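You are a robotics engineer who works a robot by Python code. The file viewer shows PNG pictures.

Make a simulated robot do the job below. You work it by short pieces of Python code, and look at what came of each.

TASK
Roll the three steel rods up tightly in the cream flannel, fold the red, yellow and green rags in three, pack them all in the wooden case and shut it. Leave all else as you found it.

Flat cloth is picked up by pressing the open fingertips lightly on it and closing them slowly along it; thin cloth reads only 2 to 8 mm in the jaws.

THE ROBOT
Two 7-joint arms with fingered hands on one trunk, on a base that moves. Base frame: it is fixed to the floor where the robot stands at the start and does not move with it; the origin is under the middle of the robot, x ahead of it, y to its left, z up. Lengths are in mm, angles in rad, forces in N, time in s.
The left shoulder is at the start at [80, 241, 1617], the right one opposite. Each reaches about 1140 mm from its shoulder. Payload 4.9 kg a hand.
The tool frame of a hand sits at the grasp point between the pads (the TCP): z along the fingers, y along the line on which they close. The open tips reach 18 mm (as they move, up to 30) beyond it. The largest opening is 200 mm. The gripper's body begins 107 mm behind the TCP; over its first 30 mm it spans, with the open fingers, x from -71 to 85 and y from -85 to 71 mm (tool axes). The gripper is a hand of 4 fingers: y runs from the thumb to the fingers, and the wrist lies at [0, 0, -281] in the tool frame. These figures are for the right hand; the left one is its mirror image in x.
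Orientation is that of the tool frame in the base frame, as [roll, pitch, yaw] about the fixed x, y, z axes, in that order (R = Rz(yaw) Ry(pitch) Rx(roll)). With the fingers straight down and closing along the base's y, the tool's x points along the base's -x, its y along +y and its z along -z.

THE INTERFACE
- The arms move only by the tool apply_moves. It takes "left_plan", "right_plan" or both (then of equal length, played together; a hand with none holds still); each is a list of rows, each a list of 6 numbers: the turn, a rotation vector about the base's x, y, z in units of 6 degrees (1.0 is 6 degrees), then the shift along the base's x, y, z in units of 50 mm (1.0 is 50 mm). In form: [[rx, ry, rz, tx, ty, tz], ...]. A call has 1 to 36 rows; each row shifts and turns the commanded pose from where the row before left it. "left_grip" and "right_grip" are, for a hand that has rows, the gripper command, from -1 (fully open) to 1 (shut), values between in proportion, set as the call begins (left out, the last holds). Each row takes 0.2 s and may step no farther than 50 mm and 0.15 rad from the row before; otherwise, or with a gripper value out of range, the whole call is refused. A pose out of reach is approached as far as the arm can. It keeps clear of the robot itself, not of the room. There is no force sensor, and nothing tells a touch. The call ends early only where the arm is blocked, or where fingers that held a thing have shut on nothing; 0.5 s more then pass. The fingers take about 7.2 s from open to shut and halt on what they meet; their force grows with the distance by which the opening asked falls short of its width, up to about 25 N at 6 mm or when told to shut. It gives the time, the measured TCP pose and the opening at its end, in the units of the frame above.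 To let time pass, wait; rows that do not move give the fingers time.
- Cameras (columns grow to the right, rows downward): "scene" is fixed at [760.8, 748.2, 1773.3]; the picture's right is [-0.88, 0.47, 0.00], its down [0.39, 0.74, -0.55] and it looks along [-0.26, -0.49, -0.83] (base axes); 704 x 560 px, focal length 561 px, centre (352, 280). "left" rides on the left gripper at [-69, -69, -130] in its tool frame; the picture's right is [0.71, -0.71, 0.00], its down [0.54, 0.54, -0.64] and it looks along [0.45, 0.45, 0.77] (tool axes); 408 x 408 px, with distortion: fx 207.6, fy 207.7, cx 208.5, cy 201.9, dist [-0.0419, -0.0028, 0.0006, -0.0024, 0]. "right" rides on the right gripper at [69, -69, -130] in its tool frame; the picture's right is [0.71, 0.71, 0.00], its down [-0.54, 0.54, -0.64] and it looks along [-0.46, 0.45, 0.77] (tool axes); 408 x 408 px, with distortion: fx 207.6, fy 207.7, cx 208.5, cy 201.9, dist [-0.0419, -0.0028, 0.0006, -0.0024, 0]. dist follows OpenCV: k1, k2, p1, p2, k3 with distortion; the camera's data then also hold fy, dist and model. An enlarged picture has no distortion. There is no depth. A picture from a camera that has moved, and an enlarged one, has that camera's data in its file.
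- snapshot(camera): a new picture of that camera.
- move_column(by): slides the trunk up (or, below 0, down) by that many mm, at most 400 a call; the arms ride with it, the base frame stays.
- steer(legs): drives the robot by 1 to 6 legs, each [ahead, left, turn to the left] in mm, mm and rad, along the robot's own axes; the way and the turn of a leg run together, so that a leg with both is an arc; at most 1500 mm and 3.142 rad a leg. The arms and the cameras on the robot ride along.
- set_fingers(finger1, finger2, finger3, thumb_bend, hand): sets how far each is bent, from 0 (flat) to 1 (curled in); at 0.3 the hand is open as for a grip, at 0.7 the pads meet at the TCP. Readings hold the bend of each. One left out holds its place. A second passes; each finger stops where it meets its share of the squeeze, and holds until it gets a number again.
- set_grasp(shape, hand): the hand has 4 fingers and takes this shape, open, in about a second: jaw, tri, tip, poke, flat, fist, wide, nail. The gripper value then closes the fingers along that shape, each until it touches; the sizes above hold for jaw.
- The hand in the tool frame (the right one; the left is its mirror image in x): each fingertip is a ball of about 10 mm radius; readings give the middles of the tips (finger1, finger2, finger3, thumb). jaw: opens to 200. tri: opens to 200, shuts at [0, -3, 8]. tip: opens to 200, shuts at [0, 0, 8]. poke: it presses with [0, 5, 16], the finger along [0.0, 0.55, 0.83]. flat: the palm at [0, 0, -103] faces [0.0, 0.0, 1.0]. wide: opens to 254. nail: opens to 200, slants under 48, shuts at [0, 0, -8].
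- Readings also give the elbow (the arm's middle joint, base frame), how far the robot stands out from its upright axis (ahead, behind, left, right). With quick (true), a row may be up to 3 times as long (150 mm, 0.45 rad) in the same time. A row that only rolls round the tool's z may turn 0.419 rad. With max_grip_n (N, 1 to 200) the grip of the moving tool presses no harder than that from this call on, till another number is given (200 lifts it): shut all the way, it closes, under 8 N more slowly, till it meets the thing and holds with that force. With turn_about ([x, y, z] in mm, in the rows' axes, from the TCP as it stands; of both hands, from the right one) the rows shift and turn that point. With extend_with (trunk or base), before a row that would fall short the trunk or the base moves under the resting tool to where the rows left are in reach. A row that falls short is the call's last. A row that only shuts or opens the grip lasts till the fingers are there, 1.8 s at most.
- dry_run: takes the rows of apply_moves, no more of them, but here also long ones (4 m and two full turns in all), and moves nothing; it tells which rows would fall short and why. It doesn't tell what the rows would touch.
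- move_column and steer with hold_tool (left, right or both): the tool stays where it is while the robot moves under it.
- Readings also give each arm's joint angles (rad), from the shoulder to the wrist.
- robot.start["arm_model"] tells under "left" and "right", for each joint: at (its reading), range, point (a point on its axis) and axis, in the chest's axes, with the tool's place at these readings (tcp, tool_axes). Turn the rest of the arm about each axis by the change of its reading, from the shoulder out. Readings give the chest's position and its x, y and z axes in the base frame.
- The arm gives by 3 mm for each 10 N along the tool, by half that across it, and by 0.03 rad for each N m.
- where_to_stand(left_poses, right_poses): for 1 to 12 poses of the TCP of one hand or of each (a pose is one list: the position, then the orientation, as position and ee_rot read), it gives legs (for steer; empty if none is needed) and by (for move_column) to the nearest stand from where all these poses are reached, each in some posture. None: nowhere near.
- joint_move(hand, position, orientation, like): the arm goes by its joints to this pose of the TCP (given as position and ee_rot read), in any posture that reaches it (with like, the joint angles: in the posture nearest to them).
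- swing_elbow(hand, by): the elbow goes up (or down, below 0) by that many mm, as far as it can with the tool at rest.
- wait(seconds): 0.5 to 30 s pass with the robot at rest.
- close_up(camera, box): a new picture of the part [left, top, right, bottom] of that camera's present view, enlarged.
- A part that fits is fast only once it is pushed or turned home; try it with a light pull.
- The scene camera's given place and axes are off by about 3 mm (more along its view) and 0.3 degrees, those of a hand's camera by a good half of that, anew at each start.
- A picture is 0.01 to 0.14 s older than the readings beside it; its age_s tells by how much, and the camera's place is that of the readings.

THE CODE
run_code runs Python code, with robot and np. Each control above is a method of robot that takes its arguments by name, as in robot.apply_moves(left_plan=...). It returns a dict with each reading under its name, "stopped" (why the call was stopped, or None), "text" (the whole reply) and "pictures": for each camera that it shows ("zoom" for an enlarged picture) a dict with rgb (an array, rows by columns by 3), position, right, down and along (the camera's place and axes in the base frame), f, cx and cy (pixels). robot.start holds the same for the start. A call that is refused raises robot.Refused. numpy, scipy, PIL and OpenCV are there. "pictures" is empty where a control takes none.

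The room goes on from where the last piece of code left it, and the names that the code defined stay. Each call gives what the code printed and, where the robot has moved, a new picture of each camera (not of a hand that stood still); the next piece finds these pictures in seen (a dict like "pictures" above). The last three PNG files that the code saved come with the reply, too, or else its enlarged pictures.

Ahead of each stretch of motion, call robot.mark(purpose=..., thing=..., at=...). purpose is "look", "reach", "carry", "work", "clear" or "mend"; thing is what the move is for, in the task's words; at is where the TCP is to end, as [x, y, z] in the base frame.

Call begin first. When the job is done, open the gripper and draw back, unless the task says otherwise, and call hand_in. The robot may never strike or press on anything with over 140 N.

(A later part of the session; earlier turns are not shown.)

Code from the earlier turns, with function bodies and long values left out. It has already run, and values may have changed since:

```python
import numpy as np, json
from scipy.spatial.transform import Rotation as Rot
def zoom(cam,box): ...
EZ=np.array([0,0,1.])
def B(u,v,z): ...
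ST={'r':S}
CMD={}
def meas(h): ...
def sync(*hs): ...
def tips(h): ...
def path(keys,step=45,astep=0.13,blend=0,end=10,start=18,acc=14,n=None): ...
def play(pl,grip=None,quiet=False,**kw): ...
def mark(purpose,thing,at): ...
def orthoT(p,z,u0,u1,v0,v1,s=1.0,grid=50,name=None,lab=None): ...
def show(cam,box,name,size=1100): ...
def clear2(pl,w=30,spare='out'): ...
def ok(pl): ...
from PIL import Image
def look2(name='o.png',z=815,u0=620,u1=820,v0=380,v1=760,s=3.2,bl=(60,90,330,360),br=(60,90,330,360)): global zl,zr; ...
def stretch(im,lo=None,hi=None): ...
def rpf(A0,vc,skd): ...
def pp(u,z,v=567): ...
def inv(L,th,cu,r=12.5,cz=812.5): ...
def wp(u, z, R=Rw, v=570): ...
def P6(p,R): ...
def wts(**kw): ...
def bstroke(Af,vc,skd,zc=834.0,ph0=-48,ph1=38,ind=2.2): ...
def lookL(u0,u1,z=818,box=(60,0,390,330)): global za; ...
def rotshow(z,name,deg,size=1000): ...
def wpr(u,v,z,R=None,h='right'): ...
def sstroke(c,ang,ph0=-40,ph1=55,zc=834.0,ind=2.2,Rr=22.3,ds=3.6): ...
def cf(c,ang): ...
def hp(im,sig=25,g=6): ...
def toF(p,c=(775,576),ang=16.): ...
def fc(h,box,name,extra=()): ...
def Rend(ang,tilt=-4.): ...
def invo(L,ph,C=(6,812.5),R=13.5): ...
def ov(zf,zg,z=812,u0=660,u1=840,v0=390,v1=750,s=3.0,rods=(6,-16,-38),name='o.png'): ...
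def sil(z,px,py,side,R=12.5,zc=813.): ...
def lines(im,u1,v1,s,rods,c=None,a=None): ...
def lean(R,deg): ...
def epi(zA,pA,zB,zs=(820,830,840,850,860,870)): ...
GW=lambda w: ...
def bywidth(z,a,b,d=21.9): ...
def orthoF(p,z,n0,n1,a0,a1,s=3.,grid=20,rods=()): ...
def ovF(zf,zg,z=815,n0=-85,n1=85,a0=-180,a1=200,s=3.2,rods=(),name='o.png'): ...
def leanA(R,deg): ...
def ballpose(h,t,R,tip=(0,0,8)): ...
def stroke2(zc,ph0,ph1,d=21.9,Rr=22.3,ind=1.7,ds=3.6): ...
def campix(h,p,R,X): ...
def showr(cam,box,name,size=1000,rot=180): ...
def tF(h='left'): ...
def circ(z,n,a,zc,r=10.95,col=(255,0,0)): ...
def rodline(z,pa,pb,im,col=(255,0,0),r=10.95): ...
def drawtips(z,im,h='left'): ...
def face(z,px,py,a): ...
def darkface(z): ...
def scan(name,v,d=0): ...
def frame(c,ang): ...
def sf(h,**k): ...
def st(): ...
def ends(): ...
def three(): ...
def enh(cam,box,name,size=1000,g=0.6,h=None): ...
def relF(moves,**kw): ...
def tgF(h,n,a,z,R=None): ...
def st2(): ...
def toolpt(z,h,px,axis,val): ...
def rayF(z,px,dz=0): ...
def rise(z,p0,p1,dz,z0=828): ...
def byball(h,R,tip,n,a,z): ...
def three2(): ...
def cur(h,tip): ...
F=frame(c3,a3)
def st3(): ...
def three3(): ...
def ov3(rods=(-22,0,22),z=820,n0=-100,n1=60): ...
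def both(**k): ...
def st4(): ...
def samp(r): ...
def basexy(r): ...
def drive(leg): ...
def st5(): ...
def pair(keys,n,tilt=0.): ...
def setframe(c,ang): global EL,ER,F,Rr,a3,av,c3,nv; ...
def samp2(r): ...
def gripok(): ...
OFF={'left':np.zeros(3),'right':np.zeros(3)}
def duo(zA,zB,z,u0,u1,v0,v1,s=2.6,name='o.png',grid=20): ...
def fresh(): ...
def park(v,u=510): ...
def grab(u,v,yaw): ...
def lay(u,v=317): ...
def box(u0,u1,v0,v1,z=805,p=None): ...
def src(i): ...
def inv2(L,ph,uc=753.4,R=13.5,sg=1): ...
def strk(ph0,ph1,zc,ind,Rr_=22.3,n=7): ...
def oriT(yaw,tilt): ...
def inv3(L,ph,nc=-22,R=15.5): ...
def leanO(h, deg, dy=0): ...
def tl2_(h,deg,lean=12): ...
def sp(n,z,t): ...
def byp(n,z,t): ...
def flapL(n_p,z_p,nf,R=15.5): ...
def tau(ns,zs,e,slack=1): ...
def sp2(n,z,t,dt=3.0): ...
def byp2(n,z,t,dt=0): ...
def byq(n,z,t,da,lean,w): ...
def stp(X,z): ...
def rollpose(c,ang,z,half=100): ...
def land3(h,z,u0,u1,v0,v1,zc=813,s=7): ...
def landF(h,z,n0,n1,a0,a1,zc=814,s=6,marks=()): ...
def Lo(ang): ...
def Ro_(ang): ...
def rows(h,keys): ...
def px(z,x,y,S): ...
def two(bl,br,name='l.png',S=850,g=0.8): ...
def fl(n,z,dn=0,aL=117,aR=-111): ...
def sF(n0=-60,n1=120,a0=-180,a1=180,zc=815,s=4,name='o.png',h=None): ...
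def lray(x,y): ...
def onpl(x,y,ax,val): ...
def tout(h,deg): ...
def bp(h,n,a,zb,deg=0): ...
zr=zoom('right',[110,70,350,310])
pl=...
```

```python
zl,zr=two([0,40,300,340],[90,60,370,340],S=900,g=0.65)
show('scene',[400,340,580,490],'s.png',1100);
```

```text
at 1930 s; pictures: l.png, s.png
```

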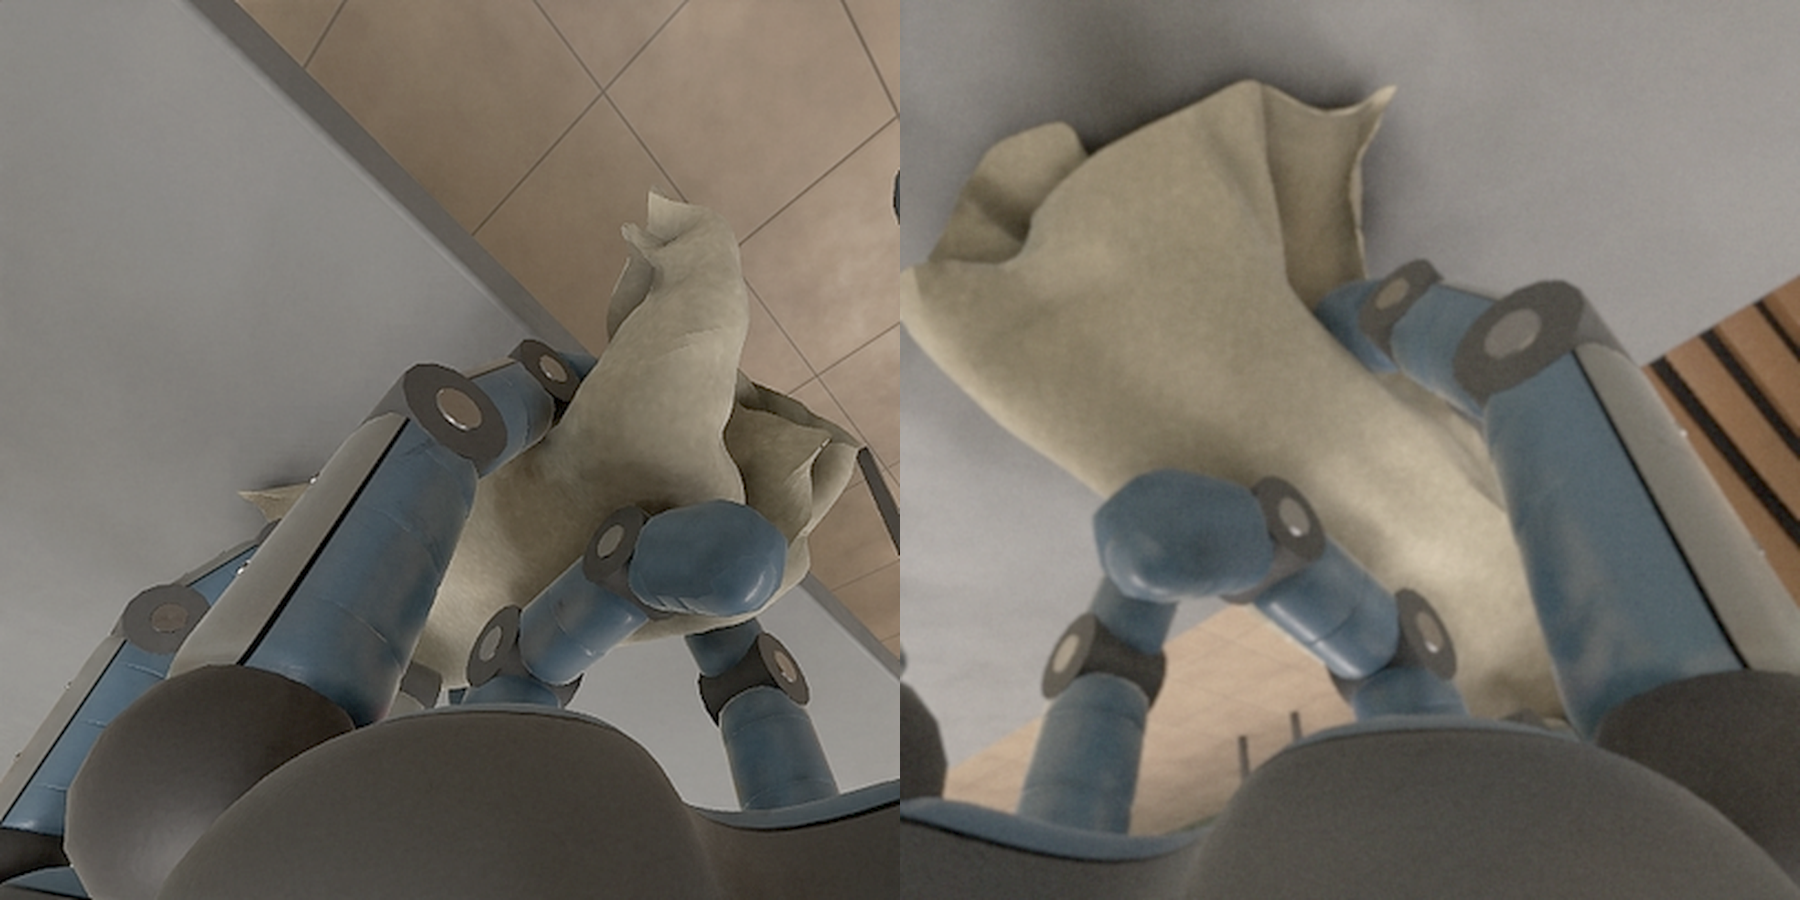

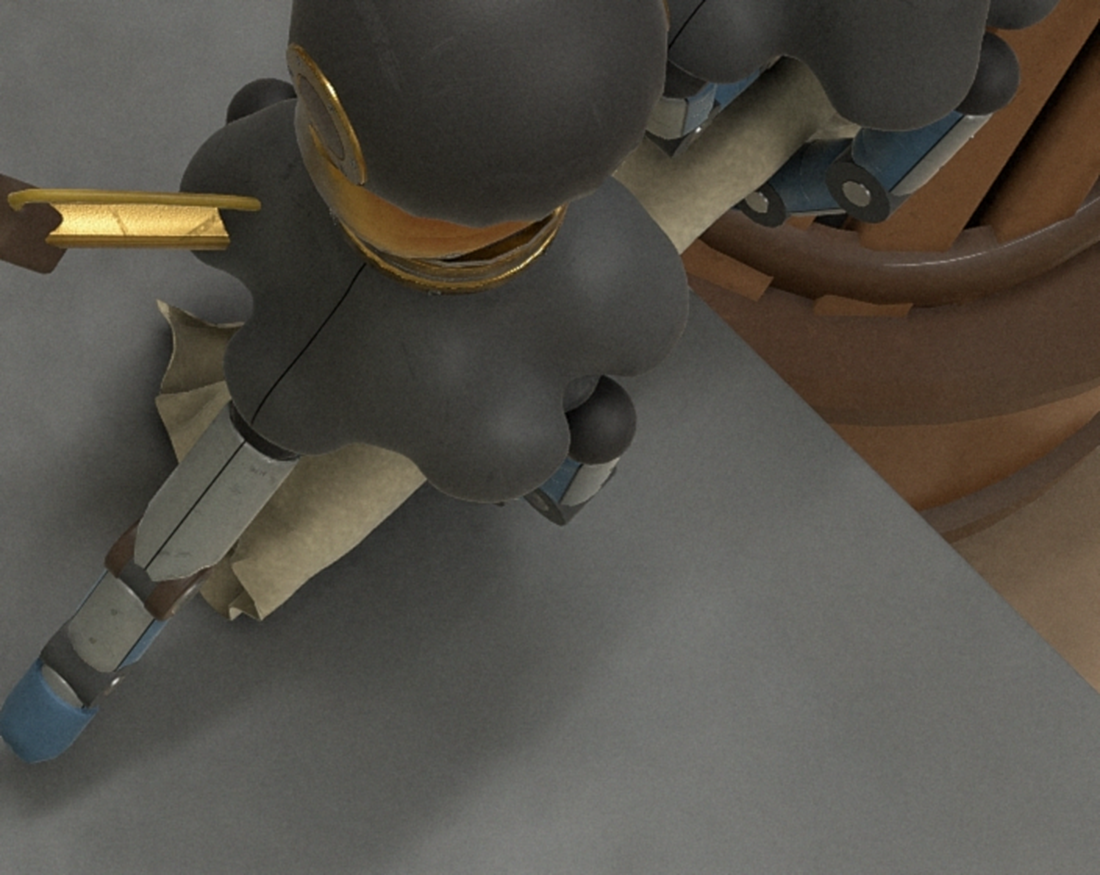

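```python
pl=path({'right':[bp('right',12,98,840,9),bp('right',10,60,849,9),bp('right',9,5,850,9)],'left':[bp('left',4,223,849,3.5),bp('left',4,184.5,850,5),bp('left',4,129.5,850,5)]},step=14,start=3,end=4,acc=2.5,blend=5)
print(clear2(pl,w=4))
if ok(pl): play(pl,quiet=True); st4(); print(ST['r']['left_fingertips'],ST['r']['right_fingertips'])
zl,zr=two([0,40,300,340],[90,60,370,340],S=850,g=0.7)
```

```text
[8, 9, 9, 9, 9, 9, 9, 9, 9, 9, 9, 9]
1933.0 l TCP [  3.7 129.7 856.6] err [-0.3 -0.5 -1.4] [0.65, 1.0, 0.71, 0.37] near [ 22.4 127.8 844.8] thumb [  4.2 226.  840.7] far [ -6.1 117.6 852.9] defl -0.8 97.3 -11.7
1933.0 r TCP [  8.7   3.8 856.8] err [-0.3  0.  -1.1] [0.61, 1.0, 0.64, 0.13] near [ 37.2   5.7 845.4] thumb [   9.3 -148.1  850.3] far [-12.3   4.7 846. ] defl -0.1 150.9 0.9
   ends near 123.0 mid 374.3 far 113.3
[[-18.7, 0.8, 11.9], [-0.1, -26.3, -58.0], [9.8, 11.7, 4.7], [-0.3, -97.3, 8.1]] [[28.4, 0.1, 11.6], [0.8, -25.5, -56.6], [-21.1, -0.9, 10.8], [0.8, -150.9, -18.3]]
at 1933 s; pictures: scene, right, left, l.png
```

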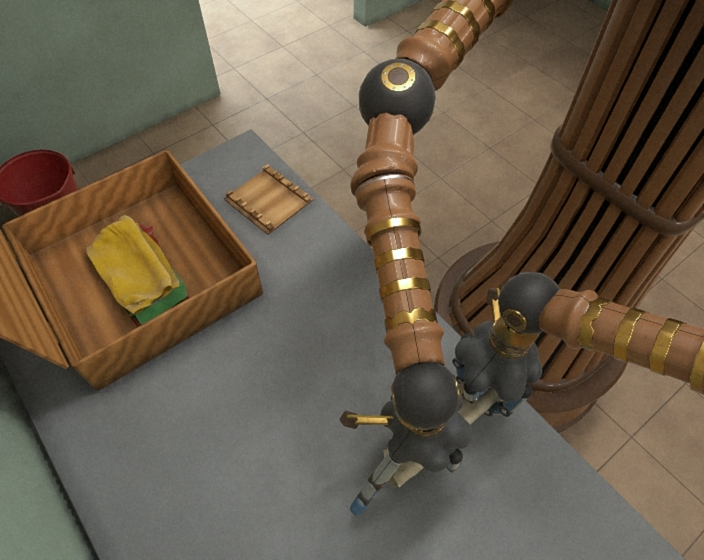

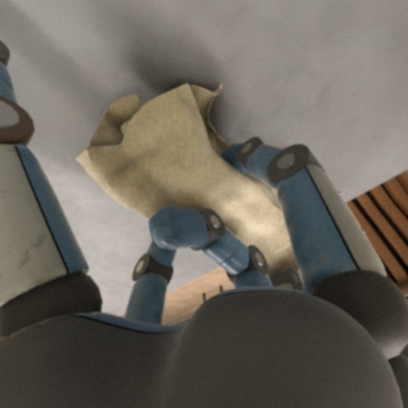

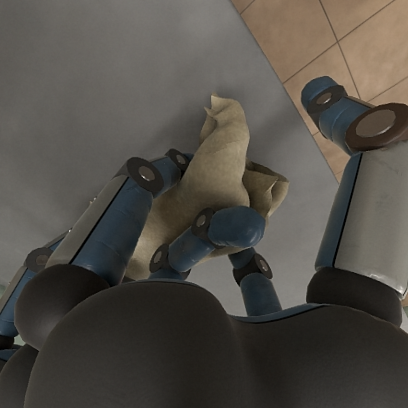

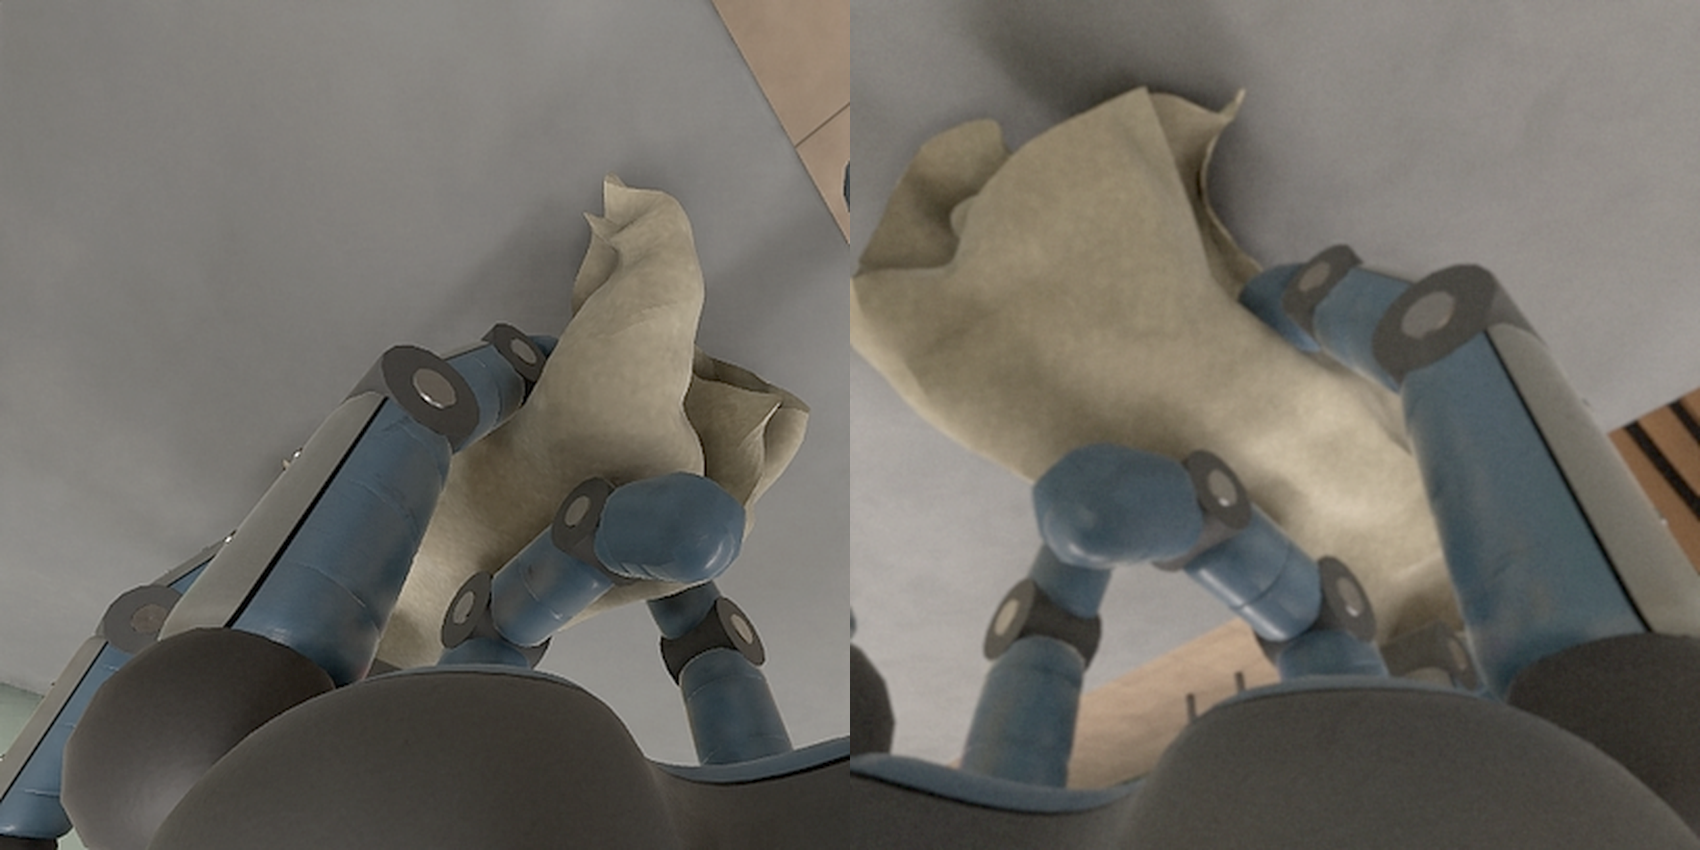

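```python
robot.set_fingers(hand='right',thumb_bend=0.435); ST['r']=robot.set_fingers(hand='left',thumb_bend=0.45); st4()
print(ST['r']['left_fingertips'],ST['r']['right_fingertips'])
zs=zoom('scene',[0,140,280,400])
orthoT(zs,908,610,1030,-400,40,s=2.6,grid=20).save('o.png')
orthoT(zs,815,630,930,-390,20,s=3,grid=20).save('l.png')
```

```text
1935.4 l TCP [  4.  130.  856.7] err [ 0.  -0.2 -1.3] [0.65, 1.0, 0.71, 0.43] near [ 22.7 128.2 844.9] thumb [  4.  201.1 842.1] far [ -5.8 118.  853. ] defl -0.8 72.0 -11.7
1935.4 r TCP [  9.    4.1 856.7] err [-0.   0.4 -1.2] [0.61, 1.0, 0.64, 0.42] near [ 37.4   6.1 845.3] thumb [  9.1 -71.2 836.2] far [-12.1   5.  845.9] defl -0.1 77.7 0.9
   ends near 123.0 mid 272.4 far 113.4
[[-18.7, 0.8, 11.9], [-0.1, -26.3, -58.0], [9.8, 11.7, 4.7], [0.2, -72.0, 8.7]] [[28.4, 0.1, 11.6], [0.8, -25.5, -56.6], [-21.1, -0.9, 10.8], [0.2, -77.7, 8.0]]
at 1935 s; pictures: scene, right, left, o.png, l.png
```

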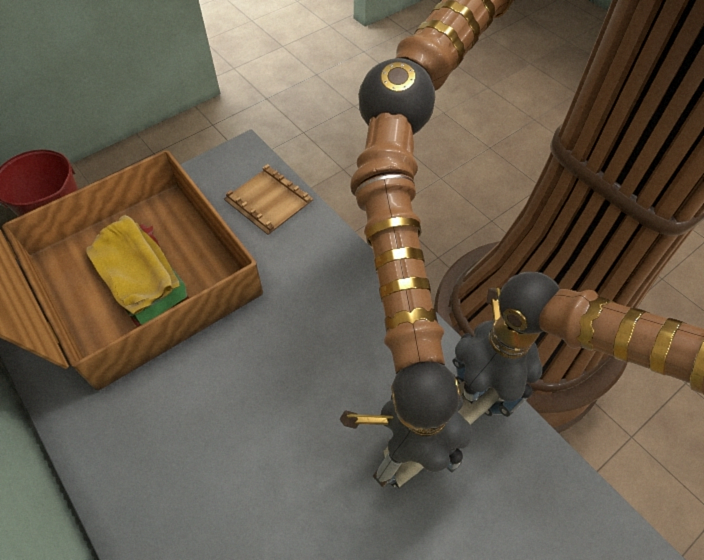

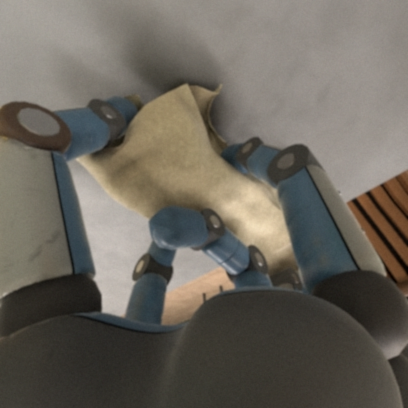

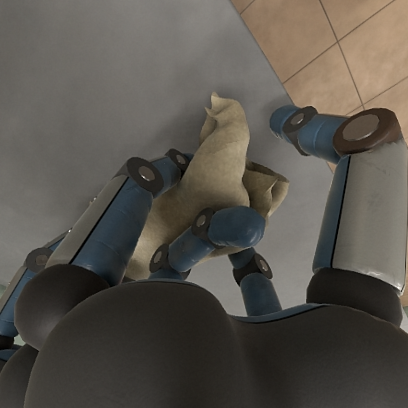

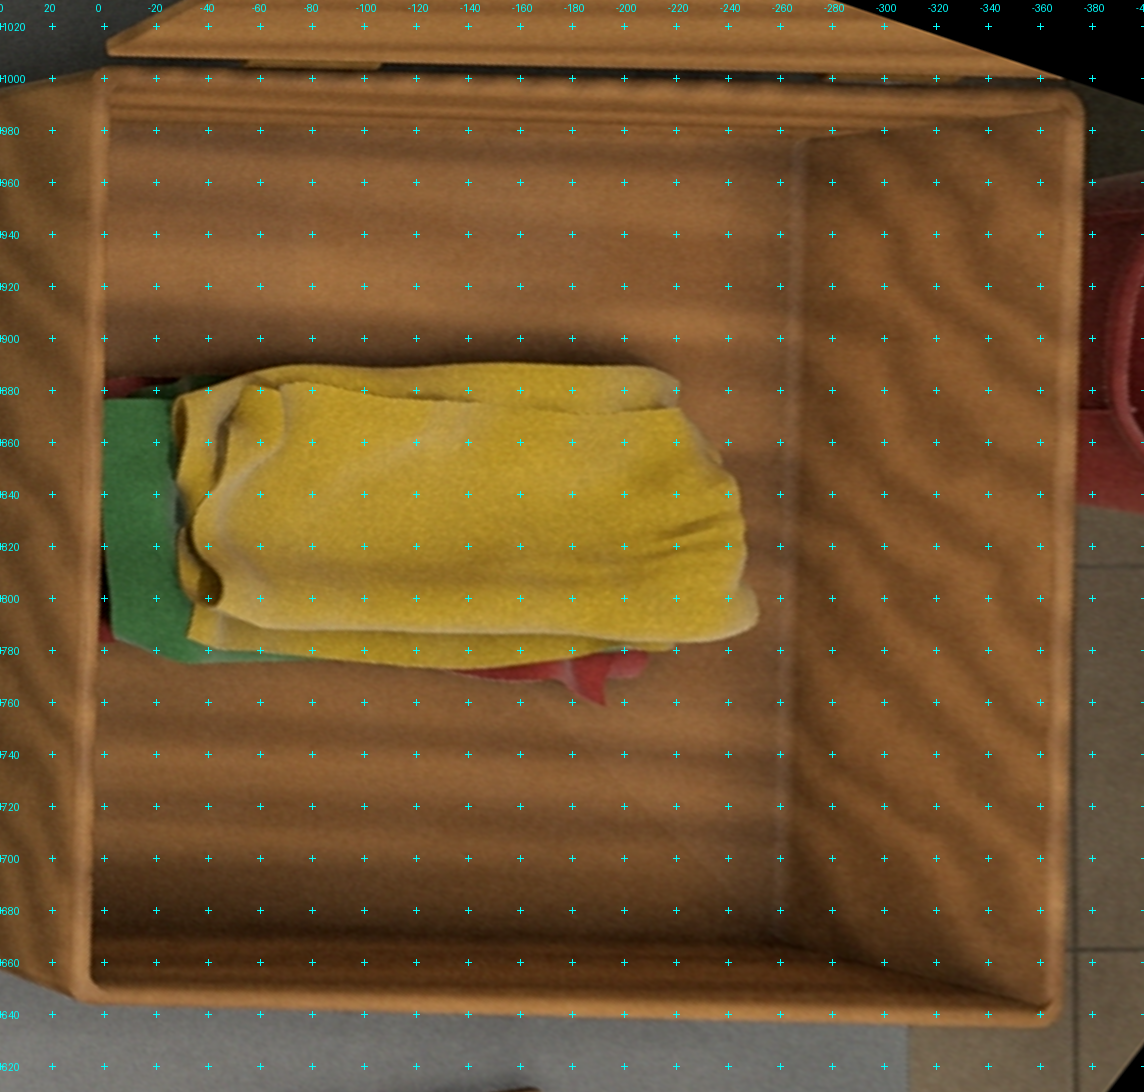

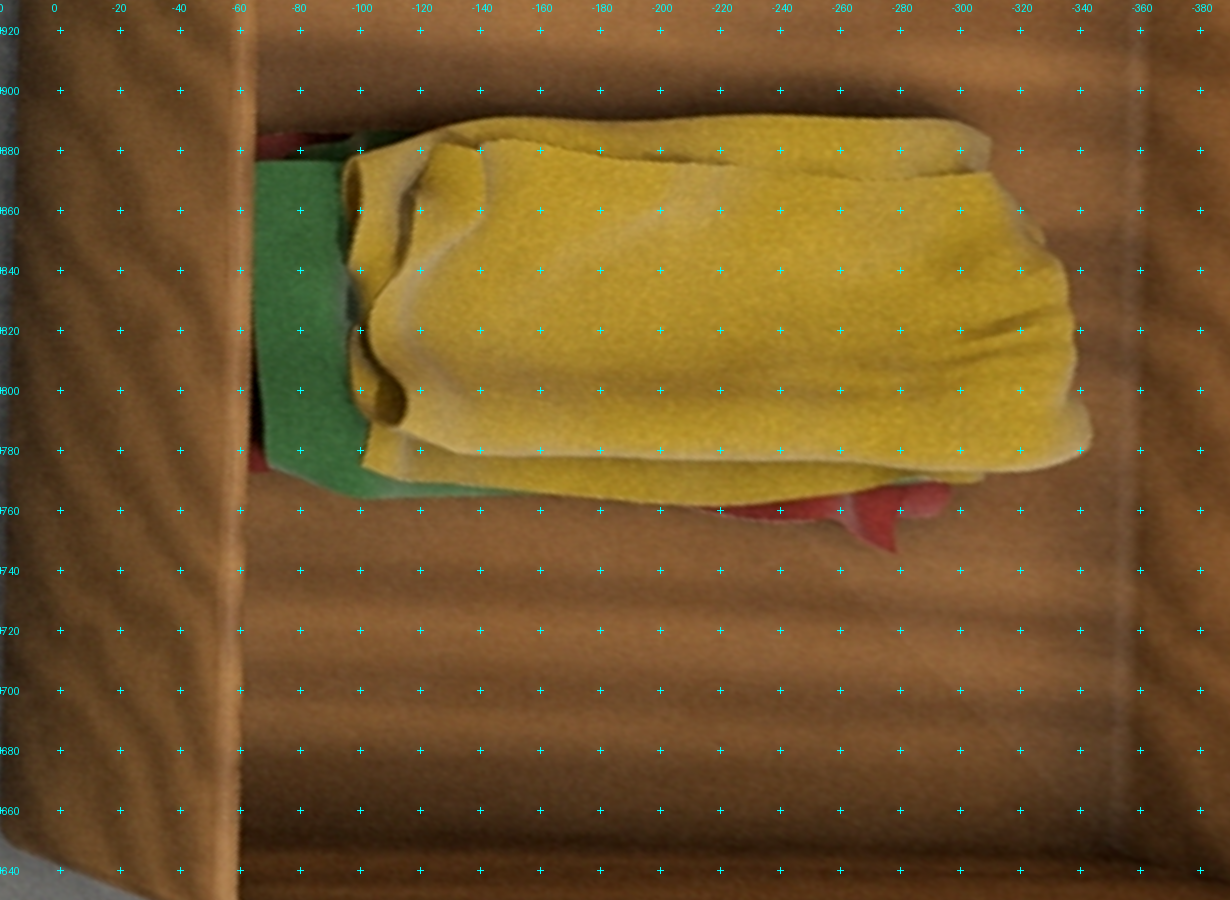

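```python
mark('carry','flannel roll with the three steel rods',B(740,-118,822))
pl=pair([(-7,-115,12,-94.2)],26)
print(clear2(pl,w=4)[::5])
if ok(pl): play(pl,quiet=True); print([np.round(tips(h),0).tolist() for h in ('left','right')]); print(ST['r']['left_fingertips'],ST['r']['right_fingertips'])
zl,zr=two([0,40,300,340],[90,60,370,340],S=850,g=0.7)
```

```text
[9, 9, 9, 9, 9, 9]
[[[519.0, 391.0, 857.0], [537.0, 423.0, 924.0], [548.0, 380.0, 864.0], [538.0, 463.0, 854.0]], [[504.0, 268.0, 858.0], [531.0, 233.0, 921.0], [553.0, 267.0, 858.0], [532.0, 191.0, 850.0]]]
[[-18.7, 0.8, 11.9], [-0.3, -25.4, -57.6], [10.4, 12.1, 5.3], [0.2, -72.0, 8.7]] [[28.4, 0.1, 11.6], [0.8, -25.5, -56.6], [-21.1, -0.9, 10.8], [0.2, -77.7, 8.0]]
at 1941 s; pictures: scene, right, left, l.png
```

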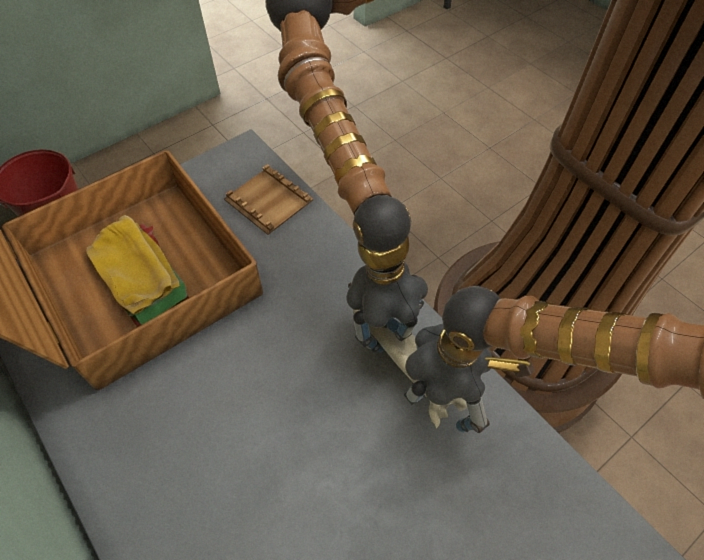

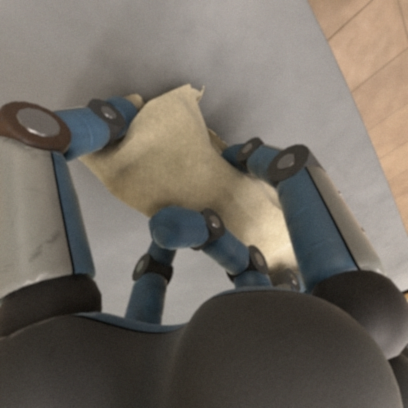

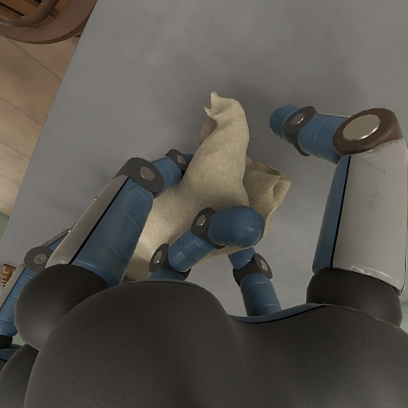

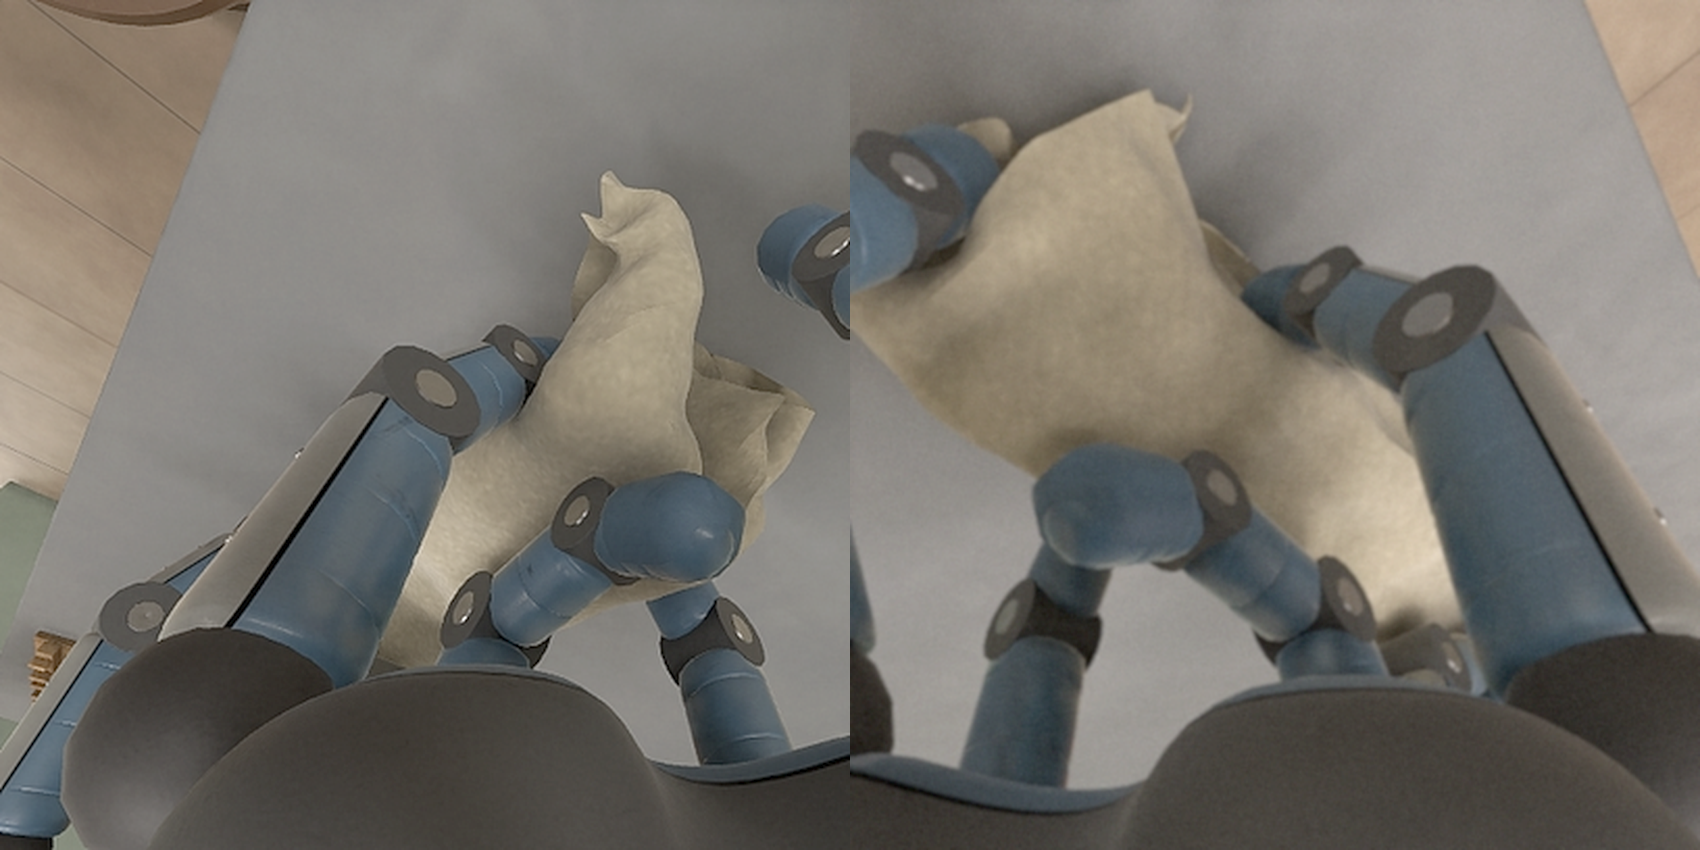

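```python
r=drive([0,-297,0]); sync('left','right')
for h in OFF: OFF[h]=np.zeros(3)
print([np.round(tips(h),0).tolist() for h in ('left','right')]); print(ST['r']['left_fingertips'],ST['r']['right_fingertips'])
zl,zr=two([0,40,300,340],[90,60,370,340],S=750,g=0.7)
show('scene',[190,170,400,340],'s.png',1000);
```

```text
steer None [-86.7 -40.6] 0.171
[[[518.0, 91.0, 857.0], [537.0, 123.0, 924.0], [547.0, 80.0, 865.0], [537.0, 163.0, 854.0]], [[502.0, -31.0, 858.0], [530.0, -67.0, 921.0], [552.0, -33.0, 858.0], [530.0, -109.0, 849.0]]]
[[-18.7, 0.8, 11.9], [-0.3, -25.4, -57.6], [10.4, 12.1, 5.3], [0.2, -72.0, 8.7]] [[28.4, 0.1, 11.6], [0.8, -25.5, -56.6], [-21.1, -0.9, 10.8], [0.2, -77.7, 8.0]]
at 1947 s; pictures: scene, right, left, l.png, s.png
```

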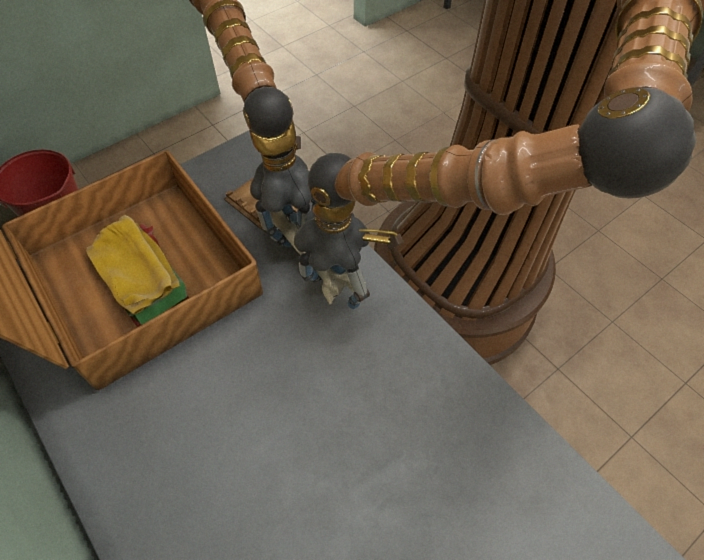

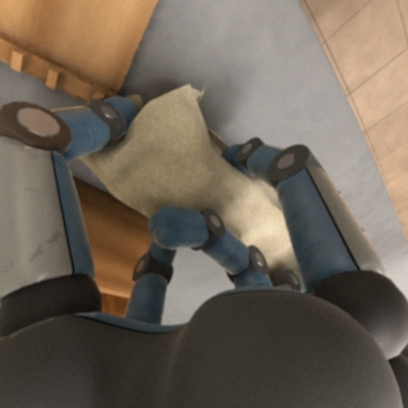

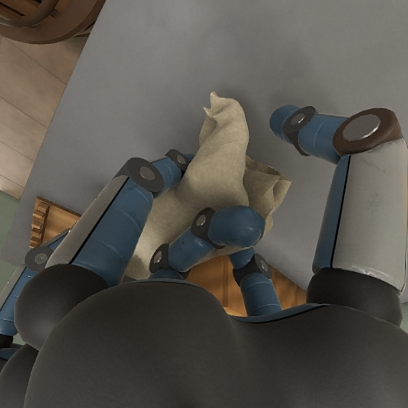

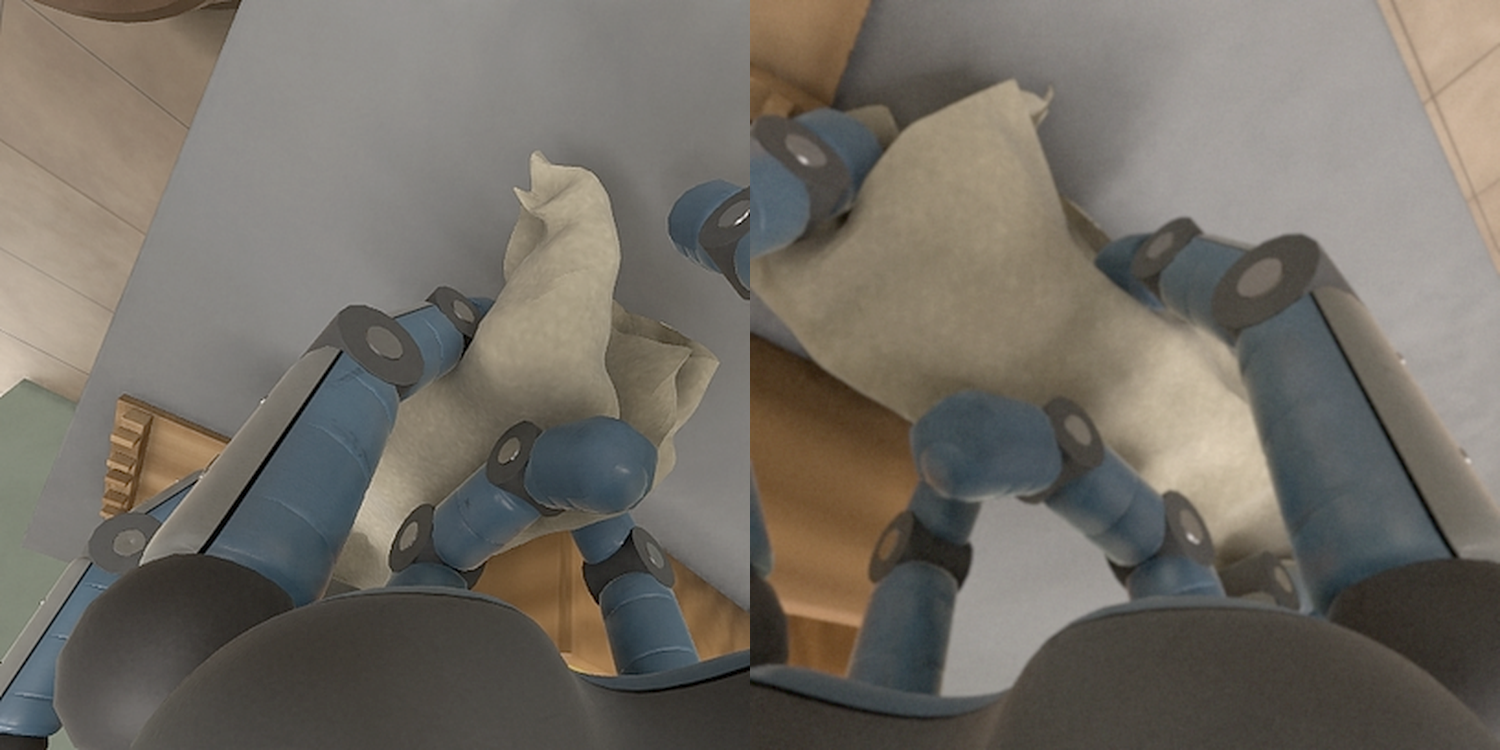

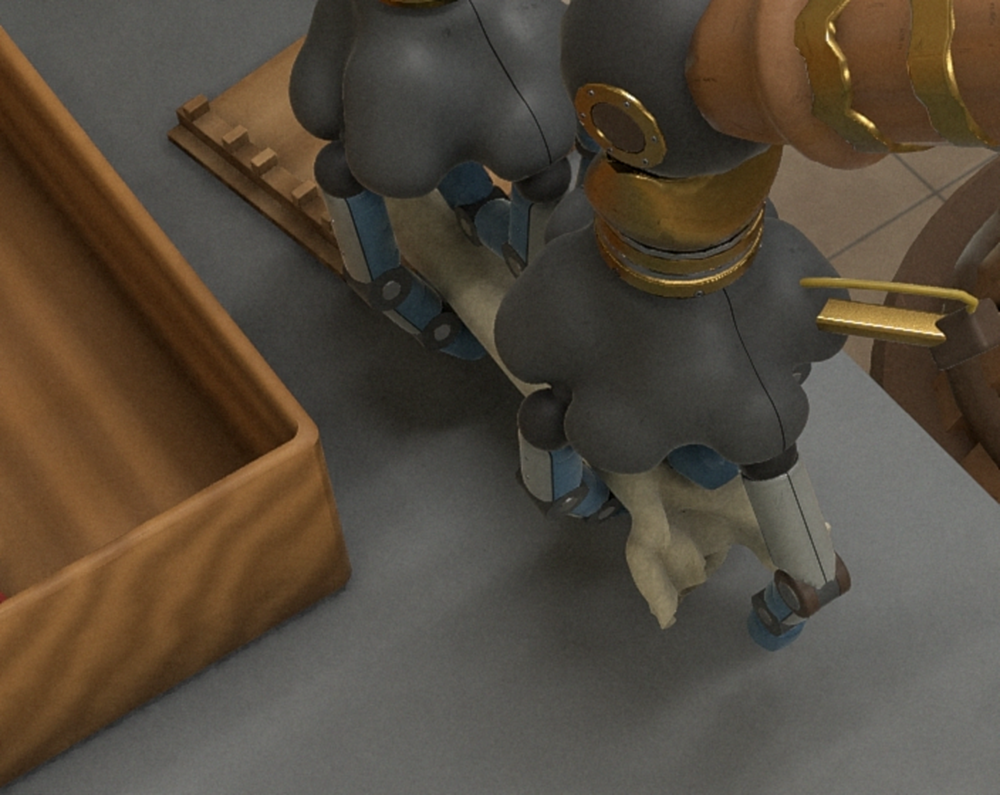

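```python
pl=pair([(0,-25,70,0),(15,-100,100,0),(42,-207,100,0)],20)
if ok(pl):
    play(pl,quiet=True); print(ST['r']['left_fingertips'],ST['r']['right_fingertips'])
    w=ST['r']['right_fingertips'][0][0]-ST['r']['right_fingertips'][2][0]
    if 40<w<56:
        r=drive([158,0,0]); sync('left','right')
print([np.round(tips(h),0).tolist() for h in ('left','right')]); print(ST['r']['left_fingertips'],ST['r']['right_fingertips'])
zl,zr=two([0,0,408,408],[0,0,408,408],S=850,g=0.8)
```

```text
[[-18.7, 0.8, 11.9], [-0.3, -25.4, -57.6], [10.3, 10.8, 5.5], [0.2, -72.0, 8.7]] [[28.4, 0.1, 11.6], [0.8, -25.5, -56.6], [-21.1, -0.9, 10.8], [0.2, -77.7, 8.0]]
steer None [ 71.3 -39.9] 0.169
[[[718.0, -118.0, 957.0], [736.0, -86.0, 1024.0], [747.0, -127.0, 964.0], [737.0, -45.0, 953.0]], [[702.0, -240.0, 957.0], [730.0, -276.0, 1020.0], [752.0, -241.0, 958.0], [730.0, -317.0, 948.0]]]
[[-18.7, 0.8, 11.9], [-0.3, -25.4, -57.6], [10.3, 10.8, 5.5], [0.2, -72.0, 8.7]] [[28.4, 0.1, 11.6], [0.8, -25.5, -56.6], [-21.1, -0.9, 10.8], [0.2, -77.7, 8.0]]
at 1957 s; pictures: scene, right, left, l.png
```

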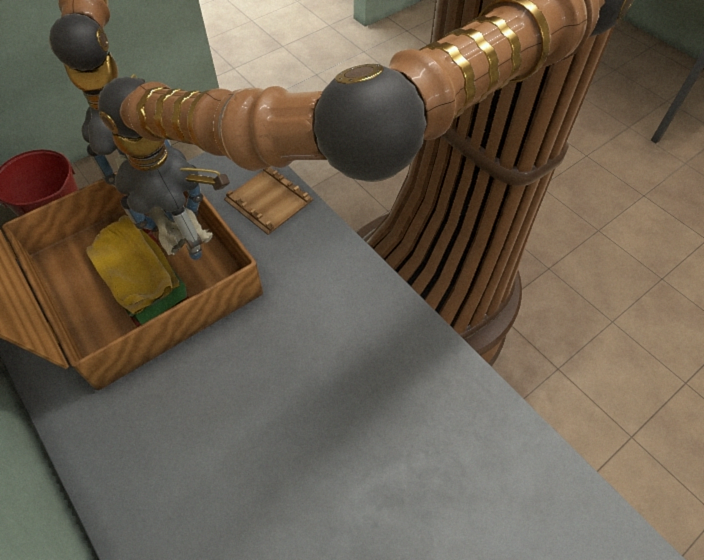

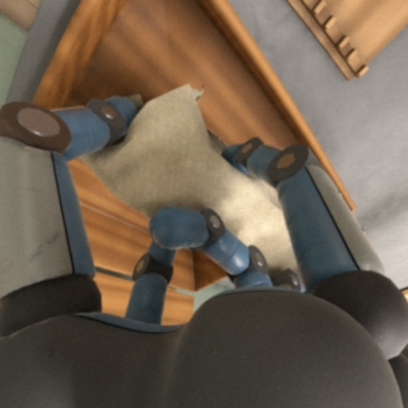

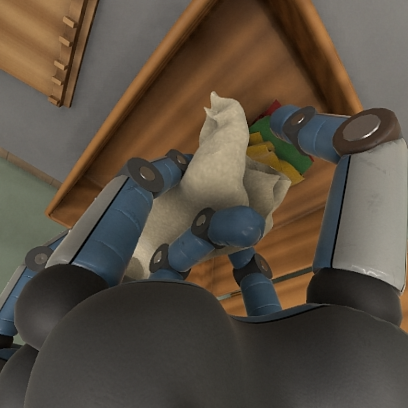

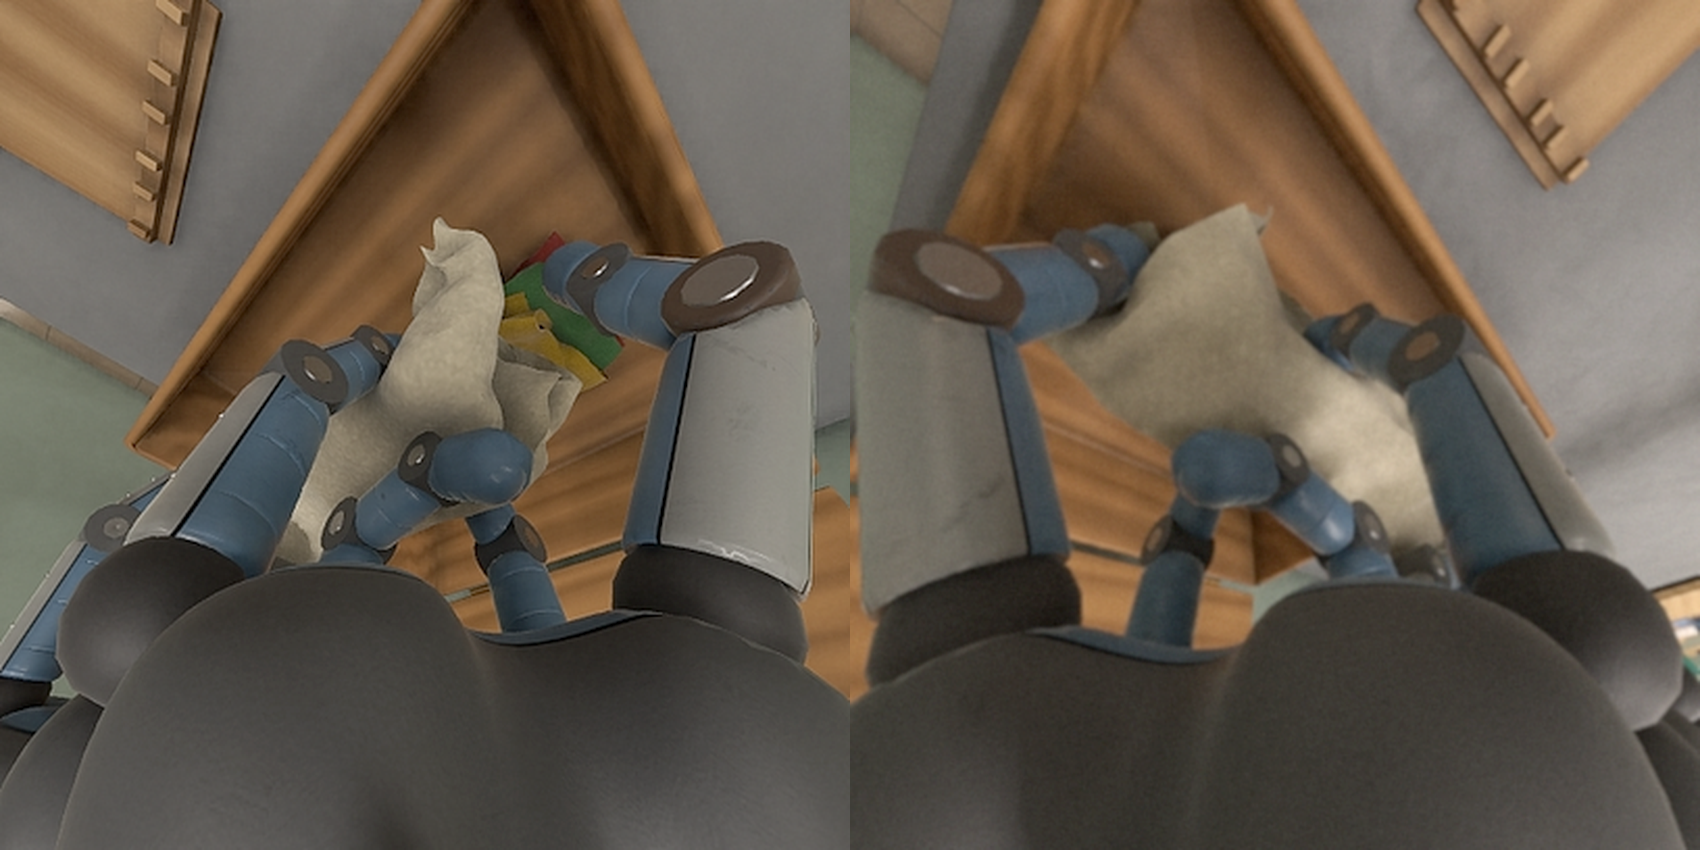

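```python
setframe((733,-180),0.0)
def retilt(h,d,pose=None):
    p,R=CMD[h] if pose is None else pose; piv=p+R.apply([0,0,-12]); out=-R.apply([0,1,0]); out[2]=0; out/=np.linalg.norm(out)
    Rt=Rot.from_rotvec(np.cross(EZ,out)*np.radians(d)); return piv+Rt.apply(p-piv),Rt*R
pL,RL=retilt('left',1); pR,RR=retilt('right',-3)
pl=path({'left':[(pL+B(2,1,-70),RL),(pL+B(2,1,-126),RL)],'right':[(pR+B(2,1,-70),RR),(pR+B(2,1,-126),RR)]},step=16,start=4,end=3,acc=3,blend=5)
print(clear2(pl,w=4))
if ok(pl): play(pl,quiet=True); st4(); print([np.round(tips(h),0).tolist() for h in ('left','right')])
zl,zr=two([0,0,408,408],[0,0,408,408],S=850,g=0.7)
show('scene',[80,170,280,330],'s.png',1100);
```

```text
[9, 8, 8, 8, 7, 7, 7, 7, 7, 7, 7, 7]
1959.7 l TCP [ -5.   64.8 841.8] err [ 0.6  0.1 -0.6] [0.65, 1.0, 0.71, 0.43] near [ 13.7  62.7 830.1] thumb [ -5.  135.5 825.6] far [-15.3  53.5 837.4] defl -0.8 72.0 -10.8
1959.7 r TCP [  0.8 -61.  842.2] err [ 0.4  0.4 -0.1] [0.61, 1.0, 0.64, 0.42] near [ 29.2 -59.6 830.7] thumb [   1.  -137.4  826.1] far [-20.3 -60.8 831.4] defl -0.1 77.7 0.9
   ends near 123.3 mid 273.0 far 114.6
[[[719.0, -117.0, 830.0], [738.0, -84.0, 896.0], [748.0, -126.0, 837.0], [738.0, -44.0, 826.0]], [[704.0, -240.0, 831.0], [731.0, -272.0, 896.0], [753.0, -241.0, 831.0], [732.0, -317.0, 826.0]]]
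at 1960 s; pictures: scene, right, left, l.png, s.png
```

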